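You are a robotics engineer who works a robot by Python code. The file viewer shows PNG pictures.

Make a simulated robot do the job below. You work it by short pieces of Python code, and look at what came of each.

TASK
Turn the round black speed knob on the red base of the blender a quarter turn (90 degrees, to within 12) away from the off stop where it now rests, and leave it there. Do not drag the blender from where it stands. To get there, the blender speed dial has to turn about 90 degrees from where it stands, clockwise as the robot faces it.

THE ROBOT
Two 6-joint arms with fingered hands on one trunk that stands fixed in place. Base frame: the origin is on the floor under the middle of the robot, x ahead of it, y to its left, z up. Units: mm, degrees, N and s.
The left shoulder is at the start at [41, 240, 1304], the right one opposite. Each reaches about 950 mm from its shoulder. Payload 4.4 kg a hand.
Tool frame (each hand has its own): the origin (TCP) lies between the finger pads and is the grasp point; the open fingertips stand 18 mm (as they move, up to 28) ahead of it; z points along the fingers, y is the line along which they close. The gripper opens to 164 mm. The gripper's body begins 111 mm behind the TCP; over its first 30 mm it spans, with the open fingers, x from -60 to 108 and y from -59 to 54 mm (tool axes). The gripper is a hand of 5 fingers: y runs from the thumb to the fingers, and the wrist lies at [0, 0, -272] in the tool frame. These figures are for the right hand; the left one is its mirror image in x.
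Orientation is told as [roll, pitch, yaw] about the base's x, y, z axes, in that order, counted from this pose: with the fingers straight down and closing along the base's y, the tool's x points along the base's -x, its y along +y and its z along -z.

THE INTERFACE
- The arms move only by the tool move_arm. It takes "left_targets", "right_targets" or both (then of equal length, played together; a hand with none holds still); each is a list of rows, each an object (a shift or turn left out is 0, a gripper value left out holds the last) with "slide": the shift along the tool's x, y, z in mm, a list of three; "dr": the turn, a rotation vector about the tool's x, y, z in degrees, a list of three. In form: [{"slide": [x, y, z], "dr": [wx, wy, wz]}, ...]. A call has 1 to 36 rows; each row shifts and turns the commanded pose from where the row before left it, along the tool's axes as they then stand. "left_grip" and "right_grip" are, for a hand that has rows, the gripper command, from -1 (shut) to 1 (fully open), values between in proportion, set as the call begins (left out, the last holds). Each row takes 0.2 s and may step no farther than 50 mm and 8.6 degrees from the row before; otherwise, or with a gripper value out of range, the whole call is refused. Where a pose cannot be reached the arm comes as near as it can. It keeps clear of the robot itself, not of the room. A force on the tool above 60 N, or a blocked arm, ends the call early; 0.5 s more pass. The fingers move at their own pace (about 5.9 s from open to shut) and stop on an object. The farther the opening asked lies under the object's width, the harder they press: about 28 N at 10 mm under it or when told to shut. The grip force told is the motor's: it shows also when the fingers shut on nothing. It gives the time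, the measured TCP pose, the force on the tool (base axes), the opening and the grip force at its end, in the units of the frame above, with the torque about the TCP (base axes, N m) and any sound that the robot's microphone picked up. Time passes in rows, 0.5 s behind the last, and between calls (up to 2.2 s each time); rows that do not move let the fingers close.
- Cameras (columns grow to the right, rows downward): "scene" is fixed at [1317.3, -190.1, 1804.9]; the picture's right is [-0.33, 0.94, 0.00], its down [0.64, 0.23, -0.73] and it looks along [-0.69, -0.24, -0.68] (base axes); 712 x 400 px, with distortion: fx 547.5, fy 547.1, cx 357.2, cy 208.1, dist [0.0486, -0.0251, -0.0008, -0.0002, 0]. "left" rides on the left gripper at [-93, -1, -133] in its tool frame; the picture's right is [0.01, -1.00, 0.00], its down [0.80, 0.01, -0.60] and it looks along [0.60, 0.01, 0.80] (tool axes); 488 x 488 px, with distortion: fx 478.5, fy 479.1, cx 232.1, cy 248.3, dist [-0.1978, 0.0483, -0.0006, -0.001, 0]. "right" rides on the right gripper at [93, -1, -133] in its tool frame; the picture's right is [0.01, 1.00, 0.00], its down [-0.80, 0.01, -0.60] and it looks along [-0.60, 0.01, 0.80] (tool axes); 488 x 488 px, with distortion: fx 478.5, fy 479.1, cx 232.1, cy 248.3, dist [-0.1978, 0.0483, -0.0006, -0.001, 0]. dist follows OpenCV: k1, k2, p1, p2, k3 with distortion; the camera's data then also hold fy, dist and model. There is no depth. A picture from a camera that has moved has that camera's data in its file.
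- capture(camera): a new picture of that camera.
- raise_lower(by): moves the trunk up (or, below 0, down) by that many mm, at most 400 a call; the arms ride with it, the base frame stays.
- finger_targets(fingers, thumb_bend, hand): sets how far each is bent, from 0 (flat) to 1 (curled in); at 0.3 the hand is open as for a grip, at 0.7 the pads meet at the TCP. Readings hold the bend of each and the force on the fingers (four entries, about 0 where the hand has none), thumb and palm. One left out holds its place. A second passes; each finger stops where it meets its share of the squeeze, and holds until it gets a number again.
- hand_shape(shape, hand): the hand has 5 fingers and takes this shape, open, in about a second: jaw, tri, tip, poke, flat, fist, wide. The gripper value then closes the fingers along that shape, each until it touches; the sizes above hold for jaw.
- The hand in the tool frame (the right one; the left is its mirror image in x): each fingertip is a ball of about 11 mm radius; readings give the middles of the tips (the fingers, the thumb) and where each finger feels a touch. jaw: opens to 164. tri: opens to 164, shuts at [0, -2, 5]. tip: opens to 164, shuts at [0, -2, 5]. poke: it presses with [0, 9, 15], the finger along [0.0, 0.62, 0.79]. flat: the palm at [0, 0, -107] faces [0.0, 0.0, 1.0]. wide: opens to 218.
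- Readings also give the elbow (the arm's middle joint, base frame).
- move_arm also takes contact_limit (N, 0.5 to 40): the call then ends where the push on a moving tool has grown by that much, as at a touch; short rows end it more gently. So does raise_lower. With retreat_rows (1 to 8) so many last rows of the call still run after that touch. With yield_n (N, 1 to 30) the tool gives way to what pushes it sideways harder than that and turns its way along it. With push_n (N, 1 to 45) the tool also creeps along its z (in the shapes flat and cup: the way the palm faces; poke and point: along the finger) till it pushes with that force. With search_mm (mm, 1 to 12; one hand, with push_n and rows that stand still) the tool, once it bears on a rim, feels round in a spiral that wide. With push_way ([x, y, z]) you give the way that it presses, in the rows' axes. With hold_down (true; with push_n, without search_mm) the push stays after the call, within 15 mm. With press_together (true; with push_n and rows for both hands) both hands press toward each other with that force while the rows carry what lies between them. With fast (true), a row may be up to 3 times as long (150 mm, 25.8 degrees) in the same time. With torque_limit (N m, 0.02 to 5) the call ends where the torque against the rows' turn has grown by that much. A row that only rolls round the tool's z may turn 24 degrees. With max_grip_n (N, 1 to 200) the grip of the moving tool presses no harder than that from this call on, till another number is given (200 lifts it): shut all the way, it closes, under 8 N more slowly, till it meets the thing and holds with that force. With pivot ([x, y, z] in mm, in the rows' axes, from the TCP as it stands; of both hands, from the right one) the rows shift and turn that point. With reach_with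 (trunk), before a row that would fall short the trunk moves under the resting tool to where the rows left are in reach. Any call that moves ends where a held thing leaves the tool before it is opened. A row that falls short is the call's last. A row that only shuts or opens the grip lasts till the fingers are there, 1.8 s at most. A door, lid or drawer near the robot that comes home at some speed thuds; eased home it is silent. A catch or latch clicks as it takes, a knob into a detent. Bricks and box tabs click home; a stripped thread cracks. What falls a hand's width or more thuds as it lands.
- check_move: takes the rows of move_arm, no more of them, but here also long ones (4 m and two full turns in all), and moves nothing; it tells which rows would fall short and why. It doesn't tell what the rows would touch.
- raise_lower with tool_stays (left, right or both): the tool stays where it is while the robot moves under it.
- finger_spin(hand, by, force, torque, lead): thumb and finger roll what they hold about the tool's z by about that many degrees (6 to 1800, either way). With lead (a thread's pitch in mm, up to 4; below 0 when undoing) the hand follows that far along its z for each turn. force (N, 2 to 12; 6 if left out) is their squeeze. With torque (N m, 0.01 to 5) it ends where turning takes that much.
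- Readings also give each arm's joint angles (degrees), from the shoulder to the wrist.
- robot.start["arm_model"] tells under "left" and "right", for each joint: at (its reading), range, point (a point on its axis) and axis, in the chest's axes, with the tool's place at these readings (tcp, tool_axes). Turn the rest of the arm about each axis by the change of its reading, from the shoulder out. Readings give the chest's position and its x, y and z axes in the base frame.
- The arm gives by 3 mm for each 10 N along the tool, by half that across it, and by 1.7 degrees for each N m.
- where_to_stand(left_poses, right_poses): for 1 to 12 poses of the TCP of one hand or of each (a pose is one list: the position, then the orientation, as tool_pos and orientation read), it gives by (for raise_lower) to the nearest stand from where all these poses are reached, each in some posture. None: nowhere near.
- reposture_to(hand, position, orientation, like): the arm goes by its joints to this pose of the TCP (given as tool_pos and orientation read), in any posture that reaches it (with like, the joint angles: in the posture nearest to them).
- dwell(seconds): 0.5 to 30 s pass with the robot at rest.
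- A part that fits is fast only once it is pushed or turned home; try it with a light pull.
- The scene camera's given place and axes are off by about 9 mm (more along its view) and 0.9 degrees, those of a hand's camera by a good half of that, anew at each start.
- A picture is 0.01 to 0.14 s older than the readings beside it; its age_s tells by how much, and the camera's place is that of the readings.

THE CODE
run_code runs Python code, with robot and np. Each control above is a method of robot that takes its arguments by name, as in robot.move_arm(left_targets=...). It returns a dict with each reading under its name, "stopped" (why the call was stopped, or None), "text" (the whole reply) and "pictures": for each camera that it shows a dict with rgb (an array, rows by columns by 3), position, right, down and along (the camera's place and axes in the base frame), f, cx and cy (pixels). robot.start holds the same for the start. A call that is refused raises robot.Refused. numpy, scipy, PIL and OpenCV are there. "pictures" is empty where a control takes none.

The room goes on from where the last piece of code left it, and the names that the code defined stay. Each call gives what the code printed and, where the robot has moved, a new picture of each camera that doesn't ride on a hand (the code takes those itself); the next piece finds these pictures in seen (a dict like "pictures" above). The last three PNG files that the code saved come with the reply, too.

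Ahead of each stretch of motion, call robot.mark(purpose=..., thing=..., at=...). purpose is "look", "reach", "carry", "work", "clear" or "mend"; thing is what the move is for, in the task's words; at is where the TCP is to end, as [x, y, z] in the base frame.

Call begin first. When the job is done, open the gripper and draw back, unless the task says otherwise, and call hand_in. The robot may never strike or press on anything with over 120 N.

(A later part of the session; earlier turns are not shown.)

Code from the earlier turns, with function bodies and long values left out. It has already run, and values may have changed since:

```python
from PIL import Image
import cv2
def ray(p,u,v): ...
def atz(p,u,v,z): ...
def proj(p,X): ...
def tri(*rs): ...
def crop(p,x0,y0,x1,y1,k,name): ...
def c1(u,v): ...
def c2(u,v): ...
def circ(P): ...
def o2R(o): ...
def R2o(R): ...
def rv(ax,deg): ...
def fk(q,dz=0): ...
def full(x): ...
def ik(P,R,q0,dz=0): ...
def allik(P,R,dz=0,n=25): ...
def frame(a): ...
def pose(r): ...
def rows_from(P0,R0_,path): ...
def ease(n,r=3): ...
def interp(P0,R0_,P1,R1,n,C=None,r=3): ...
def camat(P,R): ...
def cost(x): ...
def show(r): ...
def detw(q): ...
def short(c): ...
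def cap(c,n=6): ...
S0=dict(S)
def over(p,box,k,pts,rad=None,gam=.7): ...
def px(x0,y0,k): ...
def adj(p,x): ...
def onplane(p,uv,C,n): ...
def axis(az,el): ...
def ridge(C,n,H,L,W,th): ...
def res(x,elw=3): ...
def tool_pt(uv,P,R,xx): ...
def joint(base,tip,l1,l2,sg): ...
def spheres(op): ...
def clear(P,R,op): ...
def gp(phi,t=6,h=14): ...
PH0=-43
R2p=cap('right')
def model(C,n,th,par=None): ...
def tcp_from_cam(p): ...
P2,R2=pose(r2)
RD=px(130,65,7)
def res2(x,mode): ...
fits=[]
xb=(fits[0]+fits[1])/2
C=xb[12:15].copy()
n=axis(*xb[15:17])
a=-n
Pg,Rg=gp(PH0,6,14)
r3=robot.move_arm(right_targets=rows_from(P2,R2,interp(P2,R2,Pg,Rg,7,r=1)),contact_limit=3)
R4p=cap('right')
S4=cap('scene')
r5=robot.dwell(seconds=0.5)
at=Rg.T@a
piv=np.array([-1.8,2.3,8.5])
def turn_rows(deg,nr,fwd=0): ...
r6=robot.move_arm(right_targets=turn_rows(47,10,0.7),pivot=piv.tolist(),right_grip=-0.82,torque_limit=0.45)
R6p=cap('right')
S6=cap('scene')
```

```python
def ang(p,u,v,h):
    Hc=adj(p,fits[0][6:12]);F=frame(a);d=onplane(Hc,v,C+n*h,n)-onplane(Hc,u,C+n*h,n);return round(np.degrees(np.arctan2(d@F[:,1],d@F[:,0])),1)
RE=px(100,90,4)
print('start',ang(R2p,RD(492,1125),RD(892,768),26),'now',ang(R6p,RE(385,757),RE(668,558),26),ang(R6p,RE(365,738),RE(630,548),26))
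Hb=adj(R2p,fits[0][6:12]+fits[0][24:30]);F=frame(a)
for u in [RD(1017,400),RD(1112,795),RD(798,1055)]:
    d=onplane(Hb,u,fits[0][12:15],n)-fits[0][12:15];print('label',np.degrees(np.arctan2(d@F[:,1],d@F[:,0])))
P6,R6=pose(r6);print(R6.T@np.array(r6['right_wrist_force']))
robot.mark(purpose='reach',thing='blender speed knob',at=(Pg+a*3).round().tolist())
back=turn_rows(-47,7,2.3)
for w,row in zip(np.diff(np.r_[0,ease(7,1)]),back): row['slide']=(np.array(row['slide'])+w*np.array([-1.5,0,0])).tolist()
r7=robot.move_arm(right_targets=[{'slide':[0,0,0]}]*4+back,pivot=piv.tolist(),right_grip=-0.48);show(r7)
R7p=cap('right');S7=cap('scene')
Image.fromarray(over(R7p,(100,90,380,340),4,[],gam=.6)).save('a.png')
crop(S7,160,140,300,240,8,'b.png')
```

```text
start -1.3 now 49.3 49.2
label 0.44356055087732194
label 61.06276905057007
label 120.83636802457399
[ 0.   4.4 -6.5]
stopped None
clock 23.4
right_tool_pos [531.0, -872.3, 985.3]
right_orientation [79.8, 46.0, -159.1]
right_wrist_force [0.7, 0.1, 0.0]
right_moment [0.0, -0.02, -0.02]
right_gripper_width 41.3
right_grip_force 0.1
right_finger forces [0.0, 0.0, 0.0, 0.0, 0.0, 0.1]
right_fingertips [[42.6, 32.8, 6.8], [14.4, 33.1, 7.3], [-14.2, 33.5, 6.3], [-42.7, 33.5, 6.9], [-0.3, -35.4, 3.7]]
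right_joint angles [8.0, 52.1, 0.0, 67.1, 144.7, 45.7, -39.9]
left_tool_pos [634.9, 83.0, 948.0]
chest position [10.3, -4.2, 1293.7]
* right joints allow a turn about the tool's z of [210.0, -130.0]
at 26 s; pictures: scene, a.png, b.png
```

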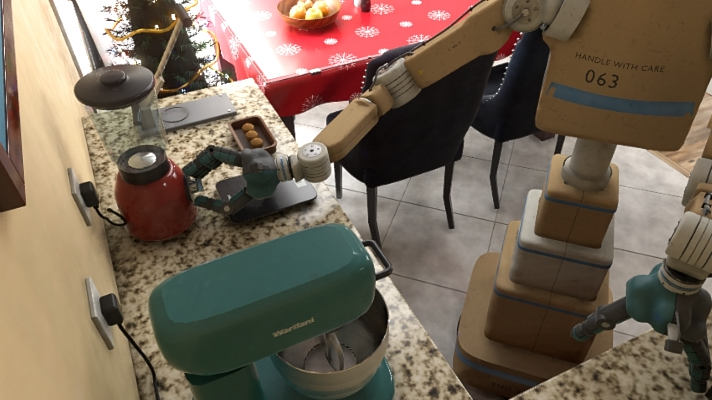

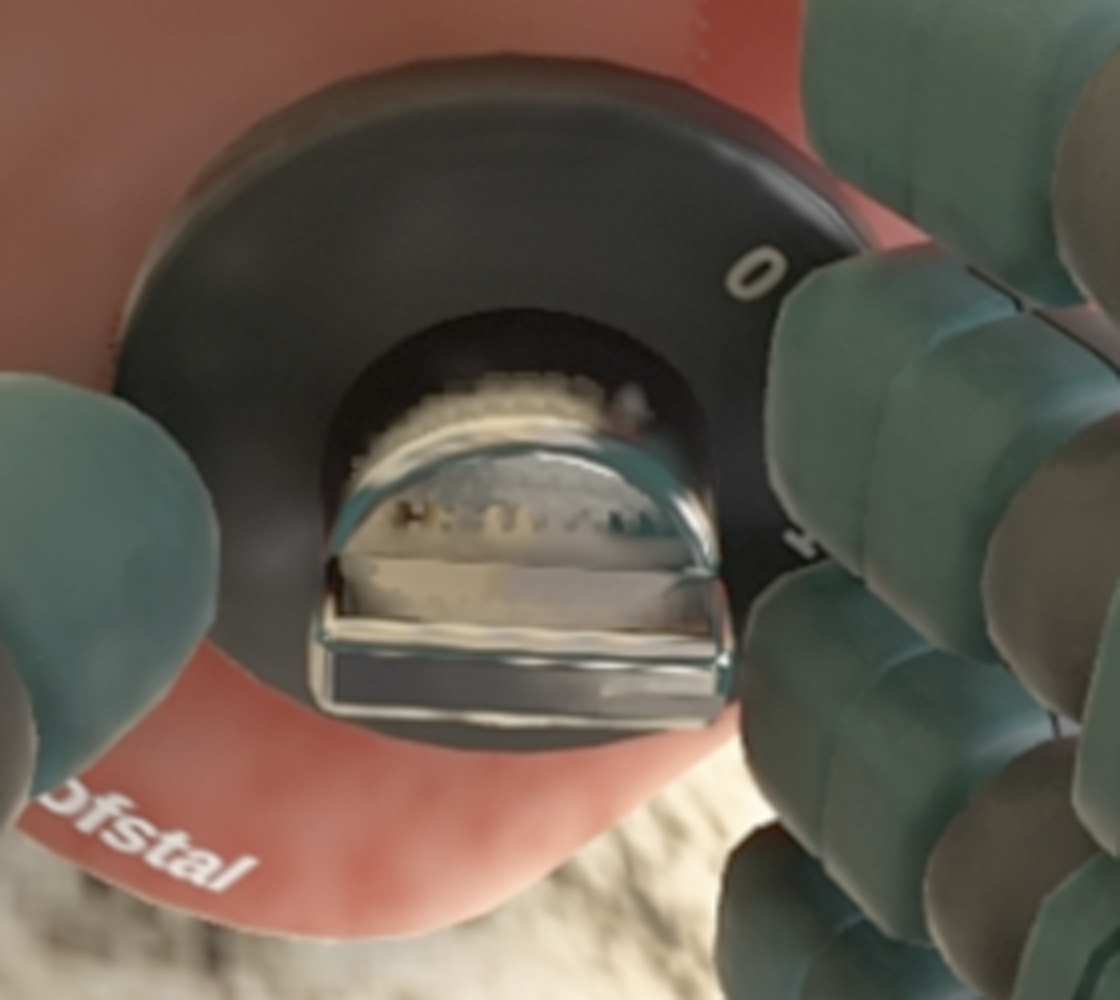

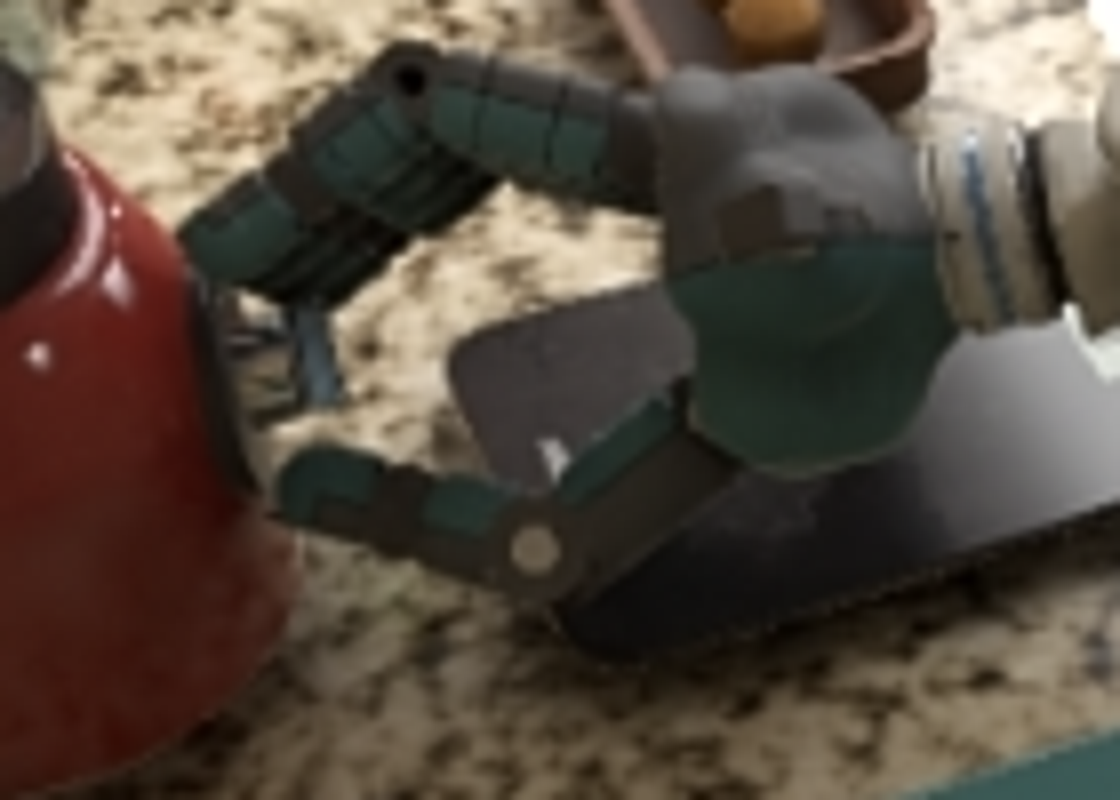

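```python
now=ang(R7p,RE(332,677),RE(712,692),26);print(now)
robot.mark(purpose='work',thing='blender speed knob',at=(gp(-3)[0]+a*3).round().tolist())
r8=robot.move_arm(right_targets=[{'slide':[0,0,0]}],right_grip=-0.76,max_grip_n=18);show(r8)
if r8['stopped'] is None and np.linalg.norm(r8['right_wrist_force'])<8 and r8['right_finger forces'][4]>1.5:
    r9=robot.move_arm(right_targets=turn_rows(89-now,9,0),pivot=[-0.3,2.0,6],torque_limit=0.45);show(r9)
R9p=cap('right');S9=cap('scene')
Image.fromarray(over(R9p,(100,90,380,340),4,[],gam=.6)).save('a.png')
crop(S9,160,140,300,240,8,'b.png')
```

```text
49.6
stopped None
clock 27.3
right_tool_pos [531.1, -871.8, 985.3]
right_orientation [79.8, 46.2, -159.4]
right_wrist_force [-1.4, -3.0, -0.1]
right_moment [-0.01, -0.01, -0.04]
right_gripper_width 26.0
right_grip_force 17.8
right_finger forces [0.1, 0.4, 14.0, 0.0, 13.4, 0.1]
right_fingertips [[43.0, 24.7, 6.5], [13.3, 24.5, 6.2], [-14.7, 24.1, 6.2], [-43.2, 24.5, 6.7], [-0.4, -24.7, 2.1]]
right_joint angles [8.0, 52.1, 0.0, 67.0, 144.7, 45.7, -39.7]
left_tool_pos [635.1, 82.7, 948.0]
chest position [10.3, -6.2, 1294.8]
* left_mean force [0.08, -0.04, 0.04]
* right_mean force [-0.85, -0.73, 0.36]
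* right_touch [None, [7.3, 15.2, 7.7], [-9.3, 18.0, 5.2], None, [-1.5, -14.3, 2.5]]
* right joints allow a turn about the tool's z of [210.0, -130.0]
stopped None
clock 29.6
right_tool_pos [530.7, -873.5, 987.3]
right_orientation [21.8, 80.7, 144.1]
right_wrist_force [-4.8, -2.8, 0.6]
right_moment [-0.01, 0.04, -0.15]
right_gripper_width 25.3
right_grip_force 15.7
right_finger forces [0.0, 2.4, 14.9, 0.1, 12.1, 0.0]
right_fingertips [[44.0, 23.3, 6.0], [13.9, 22.7, 6.3], [-14.7, 24.1, 6.2], [-42.9, 23.5, 6.1], [-0.4, -24.7, 2.1]]
right_joint angles [5.4, 54.7, 0.0, 68.9, 149.2, 41.9, -1.2]
left_tool_pos [634.8, 83.0, 947.9]
chest position [10.5, -4.9, 1294.8]
* right_touch [None, [9.0, 15.8, 8.3], [-8.9, 18.8, 5.4], None, [-1.2, -12.9, 2.6]]
* right joints allow a turn about the tool's z of [170.0, -170.0]
* heard click
at 30 s; pictures: scene, a.png, b.png
```

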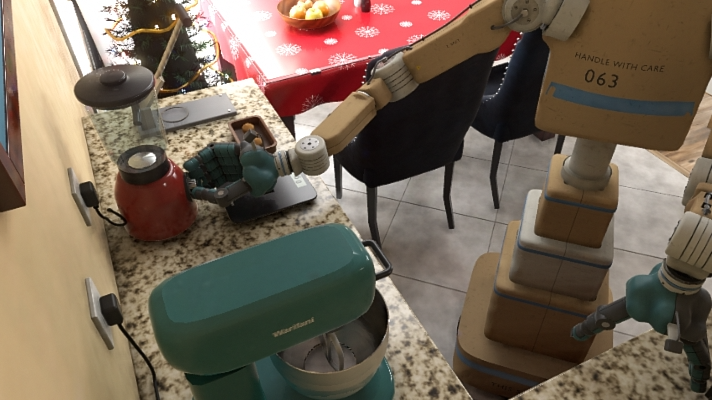

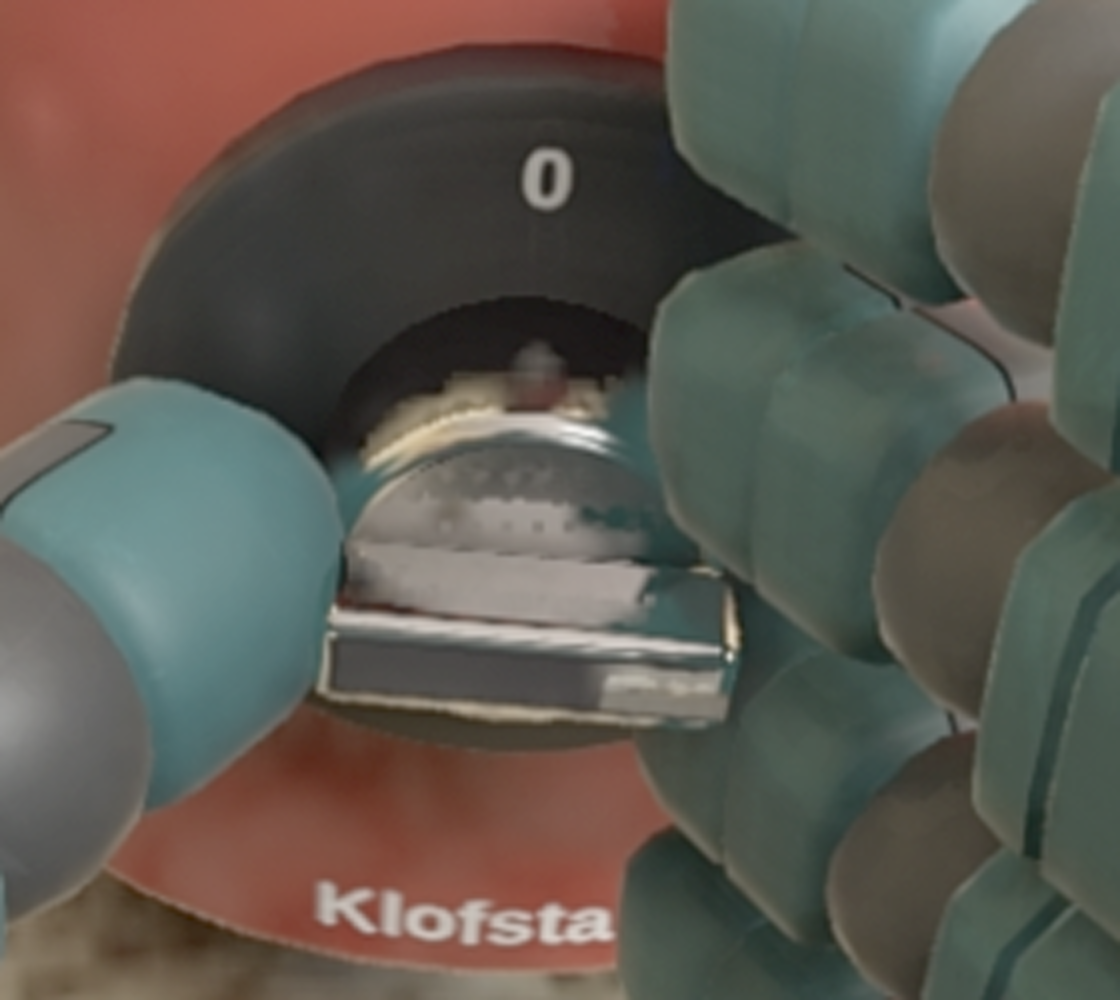

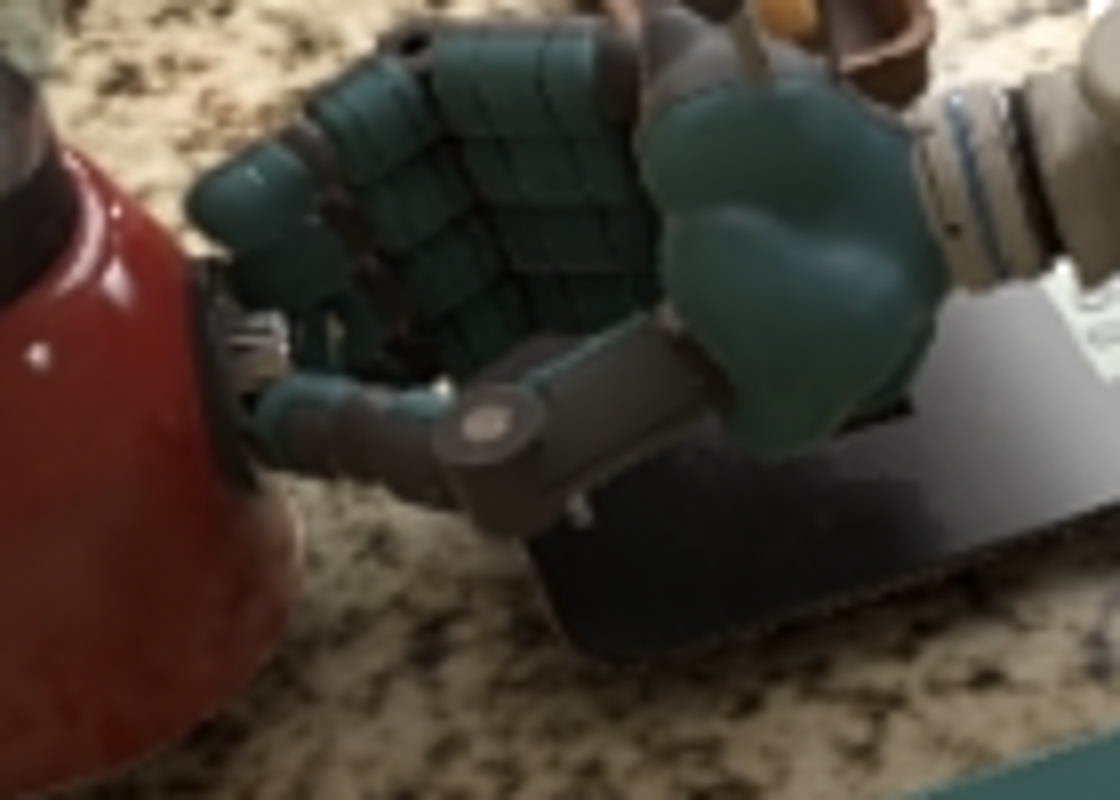

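```python
now=ang(R9p,RE(335,667),RE(720,695),26);print(now)
P9,R9=pose(r9);Pe=P9+n*105+[0,0,35]
rows=[{'slide':[0,0,0]}]*3+rows_from(P9,R9,interp(P9,R9,Pe,R9,9,C=P9+n*60,r=2))
c=robot.check_move(right_targets=rows);print(c['text'])
if abs(now-89)<6 and not short(c):
    robot.mark(purpose='clear',thing='blender speed knob',at=Pe.round().tolist())
    r10=robot.move_arm(right_targets=rows,right_grip=0.15);show(r10)
RA=cap('right');SA=cap('scene')
Image.fromarray(over(RA,(100,0,380,250),4,[],gam=.6)).save('a.png')
Image.fromarray(np.hstack([over(S0,(60,50,340,260),3,[],gam=1),over(SA,(60,50,340,260),3,[],gam=1)])).save('b.png')
```

```text
92.0
every row is in reach
right fingertips at the last pose, as now bent (base frame): [[464.0, -804.0, 1070.0], [460.0, -801.0, 1042.0], [456.0, -799.0, 1014.0], [453.0, -796.0, 986.0], [497.0, -771.0, 1026.0]]
stopped None
clock 34.6
right_tool_pos [476.3, -784.2, 1030.1]
right_orientation [23.2, 80.9, 145.5]
right_wrist_force [-0.7, 0.2, 0.9]
right_moment [0.01, 0.01, -0.03]
right_gripper_width 95.1
right_grip_force 0.1
right_finger forces [0.0, 0.1, 0.0, 0.0, 0.1, 0.0]
right_fingertips [[43.2, 57.6, 6.6], [13.7, 58.8, 6.8], [-14.1, 57.3, 6.6], [-43.5, 58.2, 6.9], [0.1, -61.1, 4.1]]
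right_joint angles [-10.1, 60.9, 0.0, 99.0, 156.1, 62.3, -1.1]
left_tool_pos [635.1, 83.0, 947.9]
chest position [10.9, -4.9, 1294.9]
* right joints allow a turn about the tool's z of [170.0, -170.0]
at 35 s; pictures: scene, a.png, b.png
```

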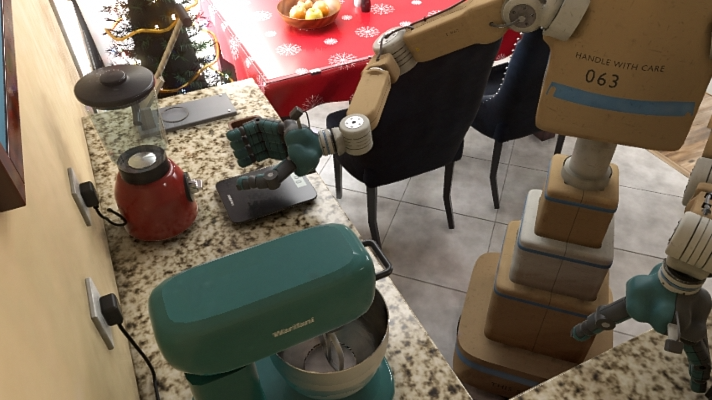

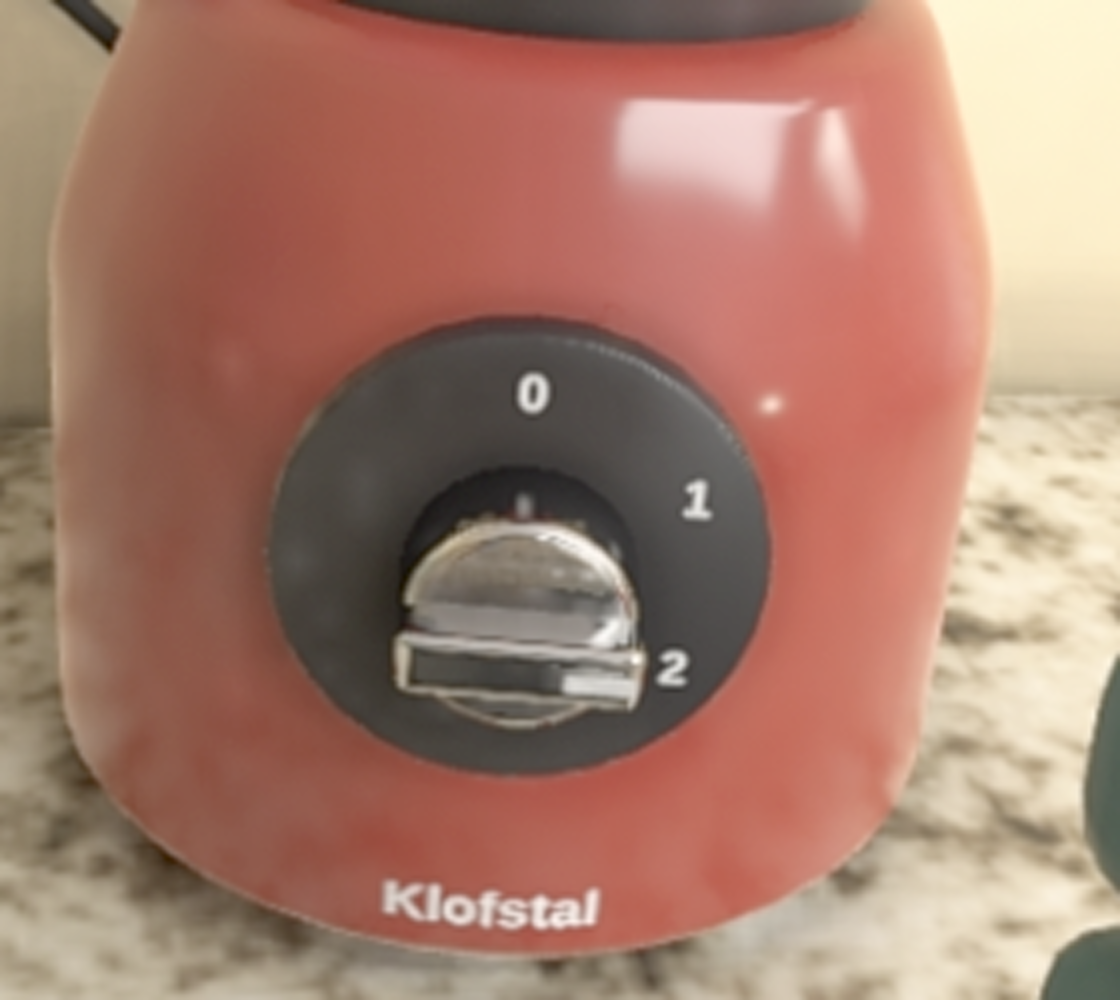

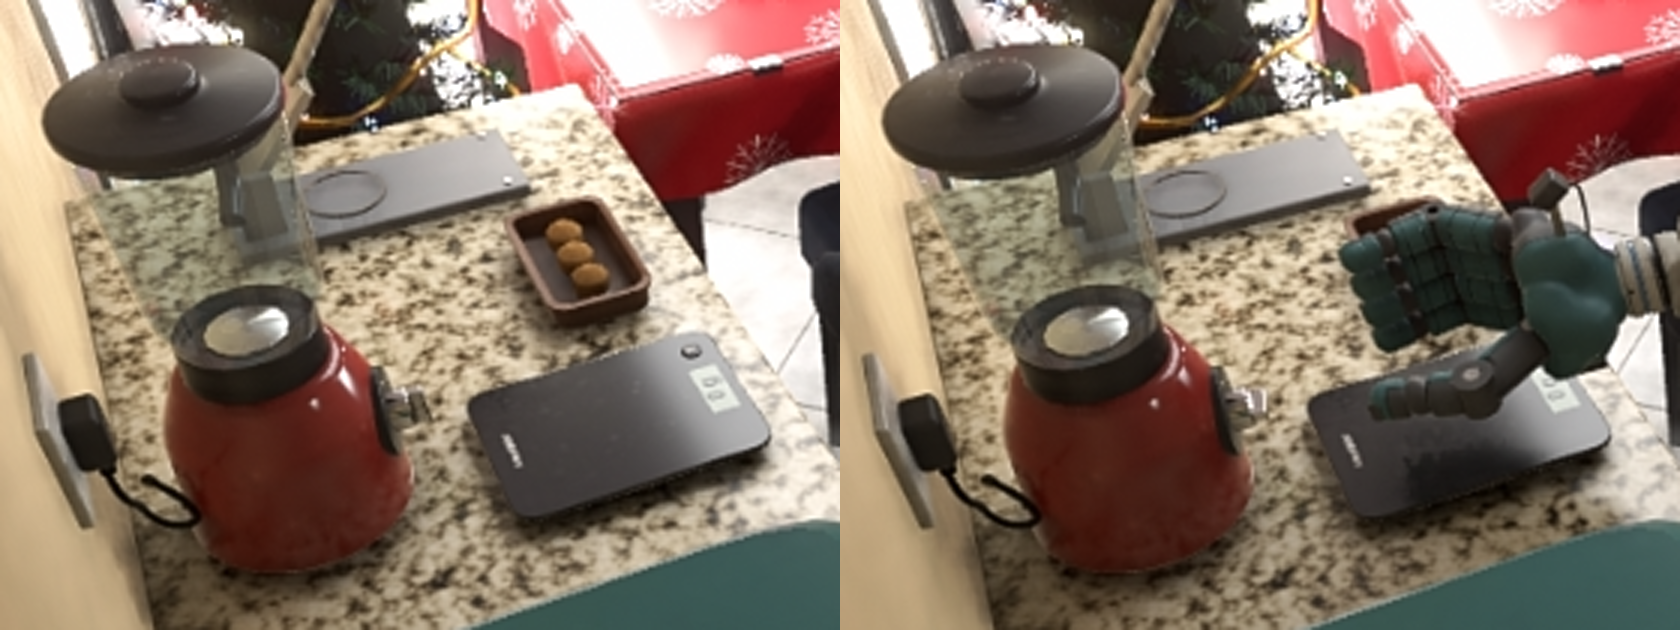

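```python
RF=px(100,0,4)
print('final',ang(RA,RF(410,667),RF(632,688),26),'start -1.3')
g=lambda p:cv2.cvtColor(p['rgb'][62:112,72:156],cv2.COLOR_RGB2GRAY).astype(np.float32)
print('lid shift px',cv2.phaseCorrelate(g(S0),g(SA)))
RB=cap('right');print('knob change',np.abs(RB['rgb'][110:190,190:270].astype(float)-RA['rgb'][110:190,190:270]).mean())
Image.fromarray(over(RB,(100,0,380,250),3,[],gam=.6)).save('a.png')
```

```text
final 92.3 start -1.3
lid shift px ((-0.0030068650451084977, 0.002105958686282605), 0.9973459157413906)
knob change 0.7381770833333333
at 35 s; pictures: a.png
```

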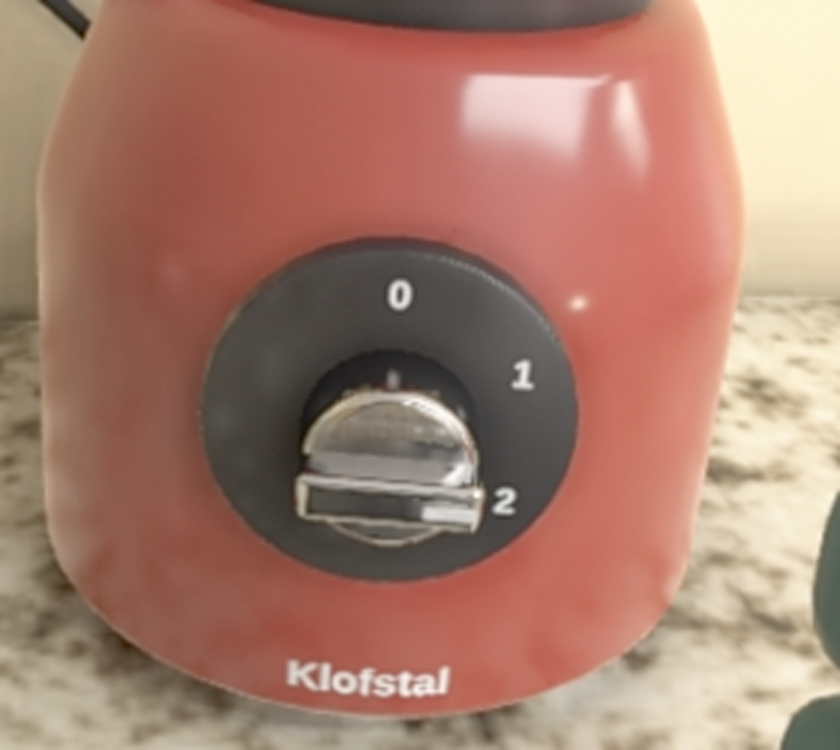

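Request:
hand_in()

```text
Handed in.
```

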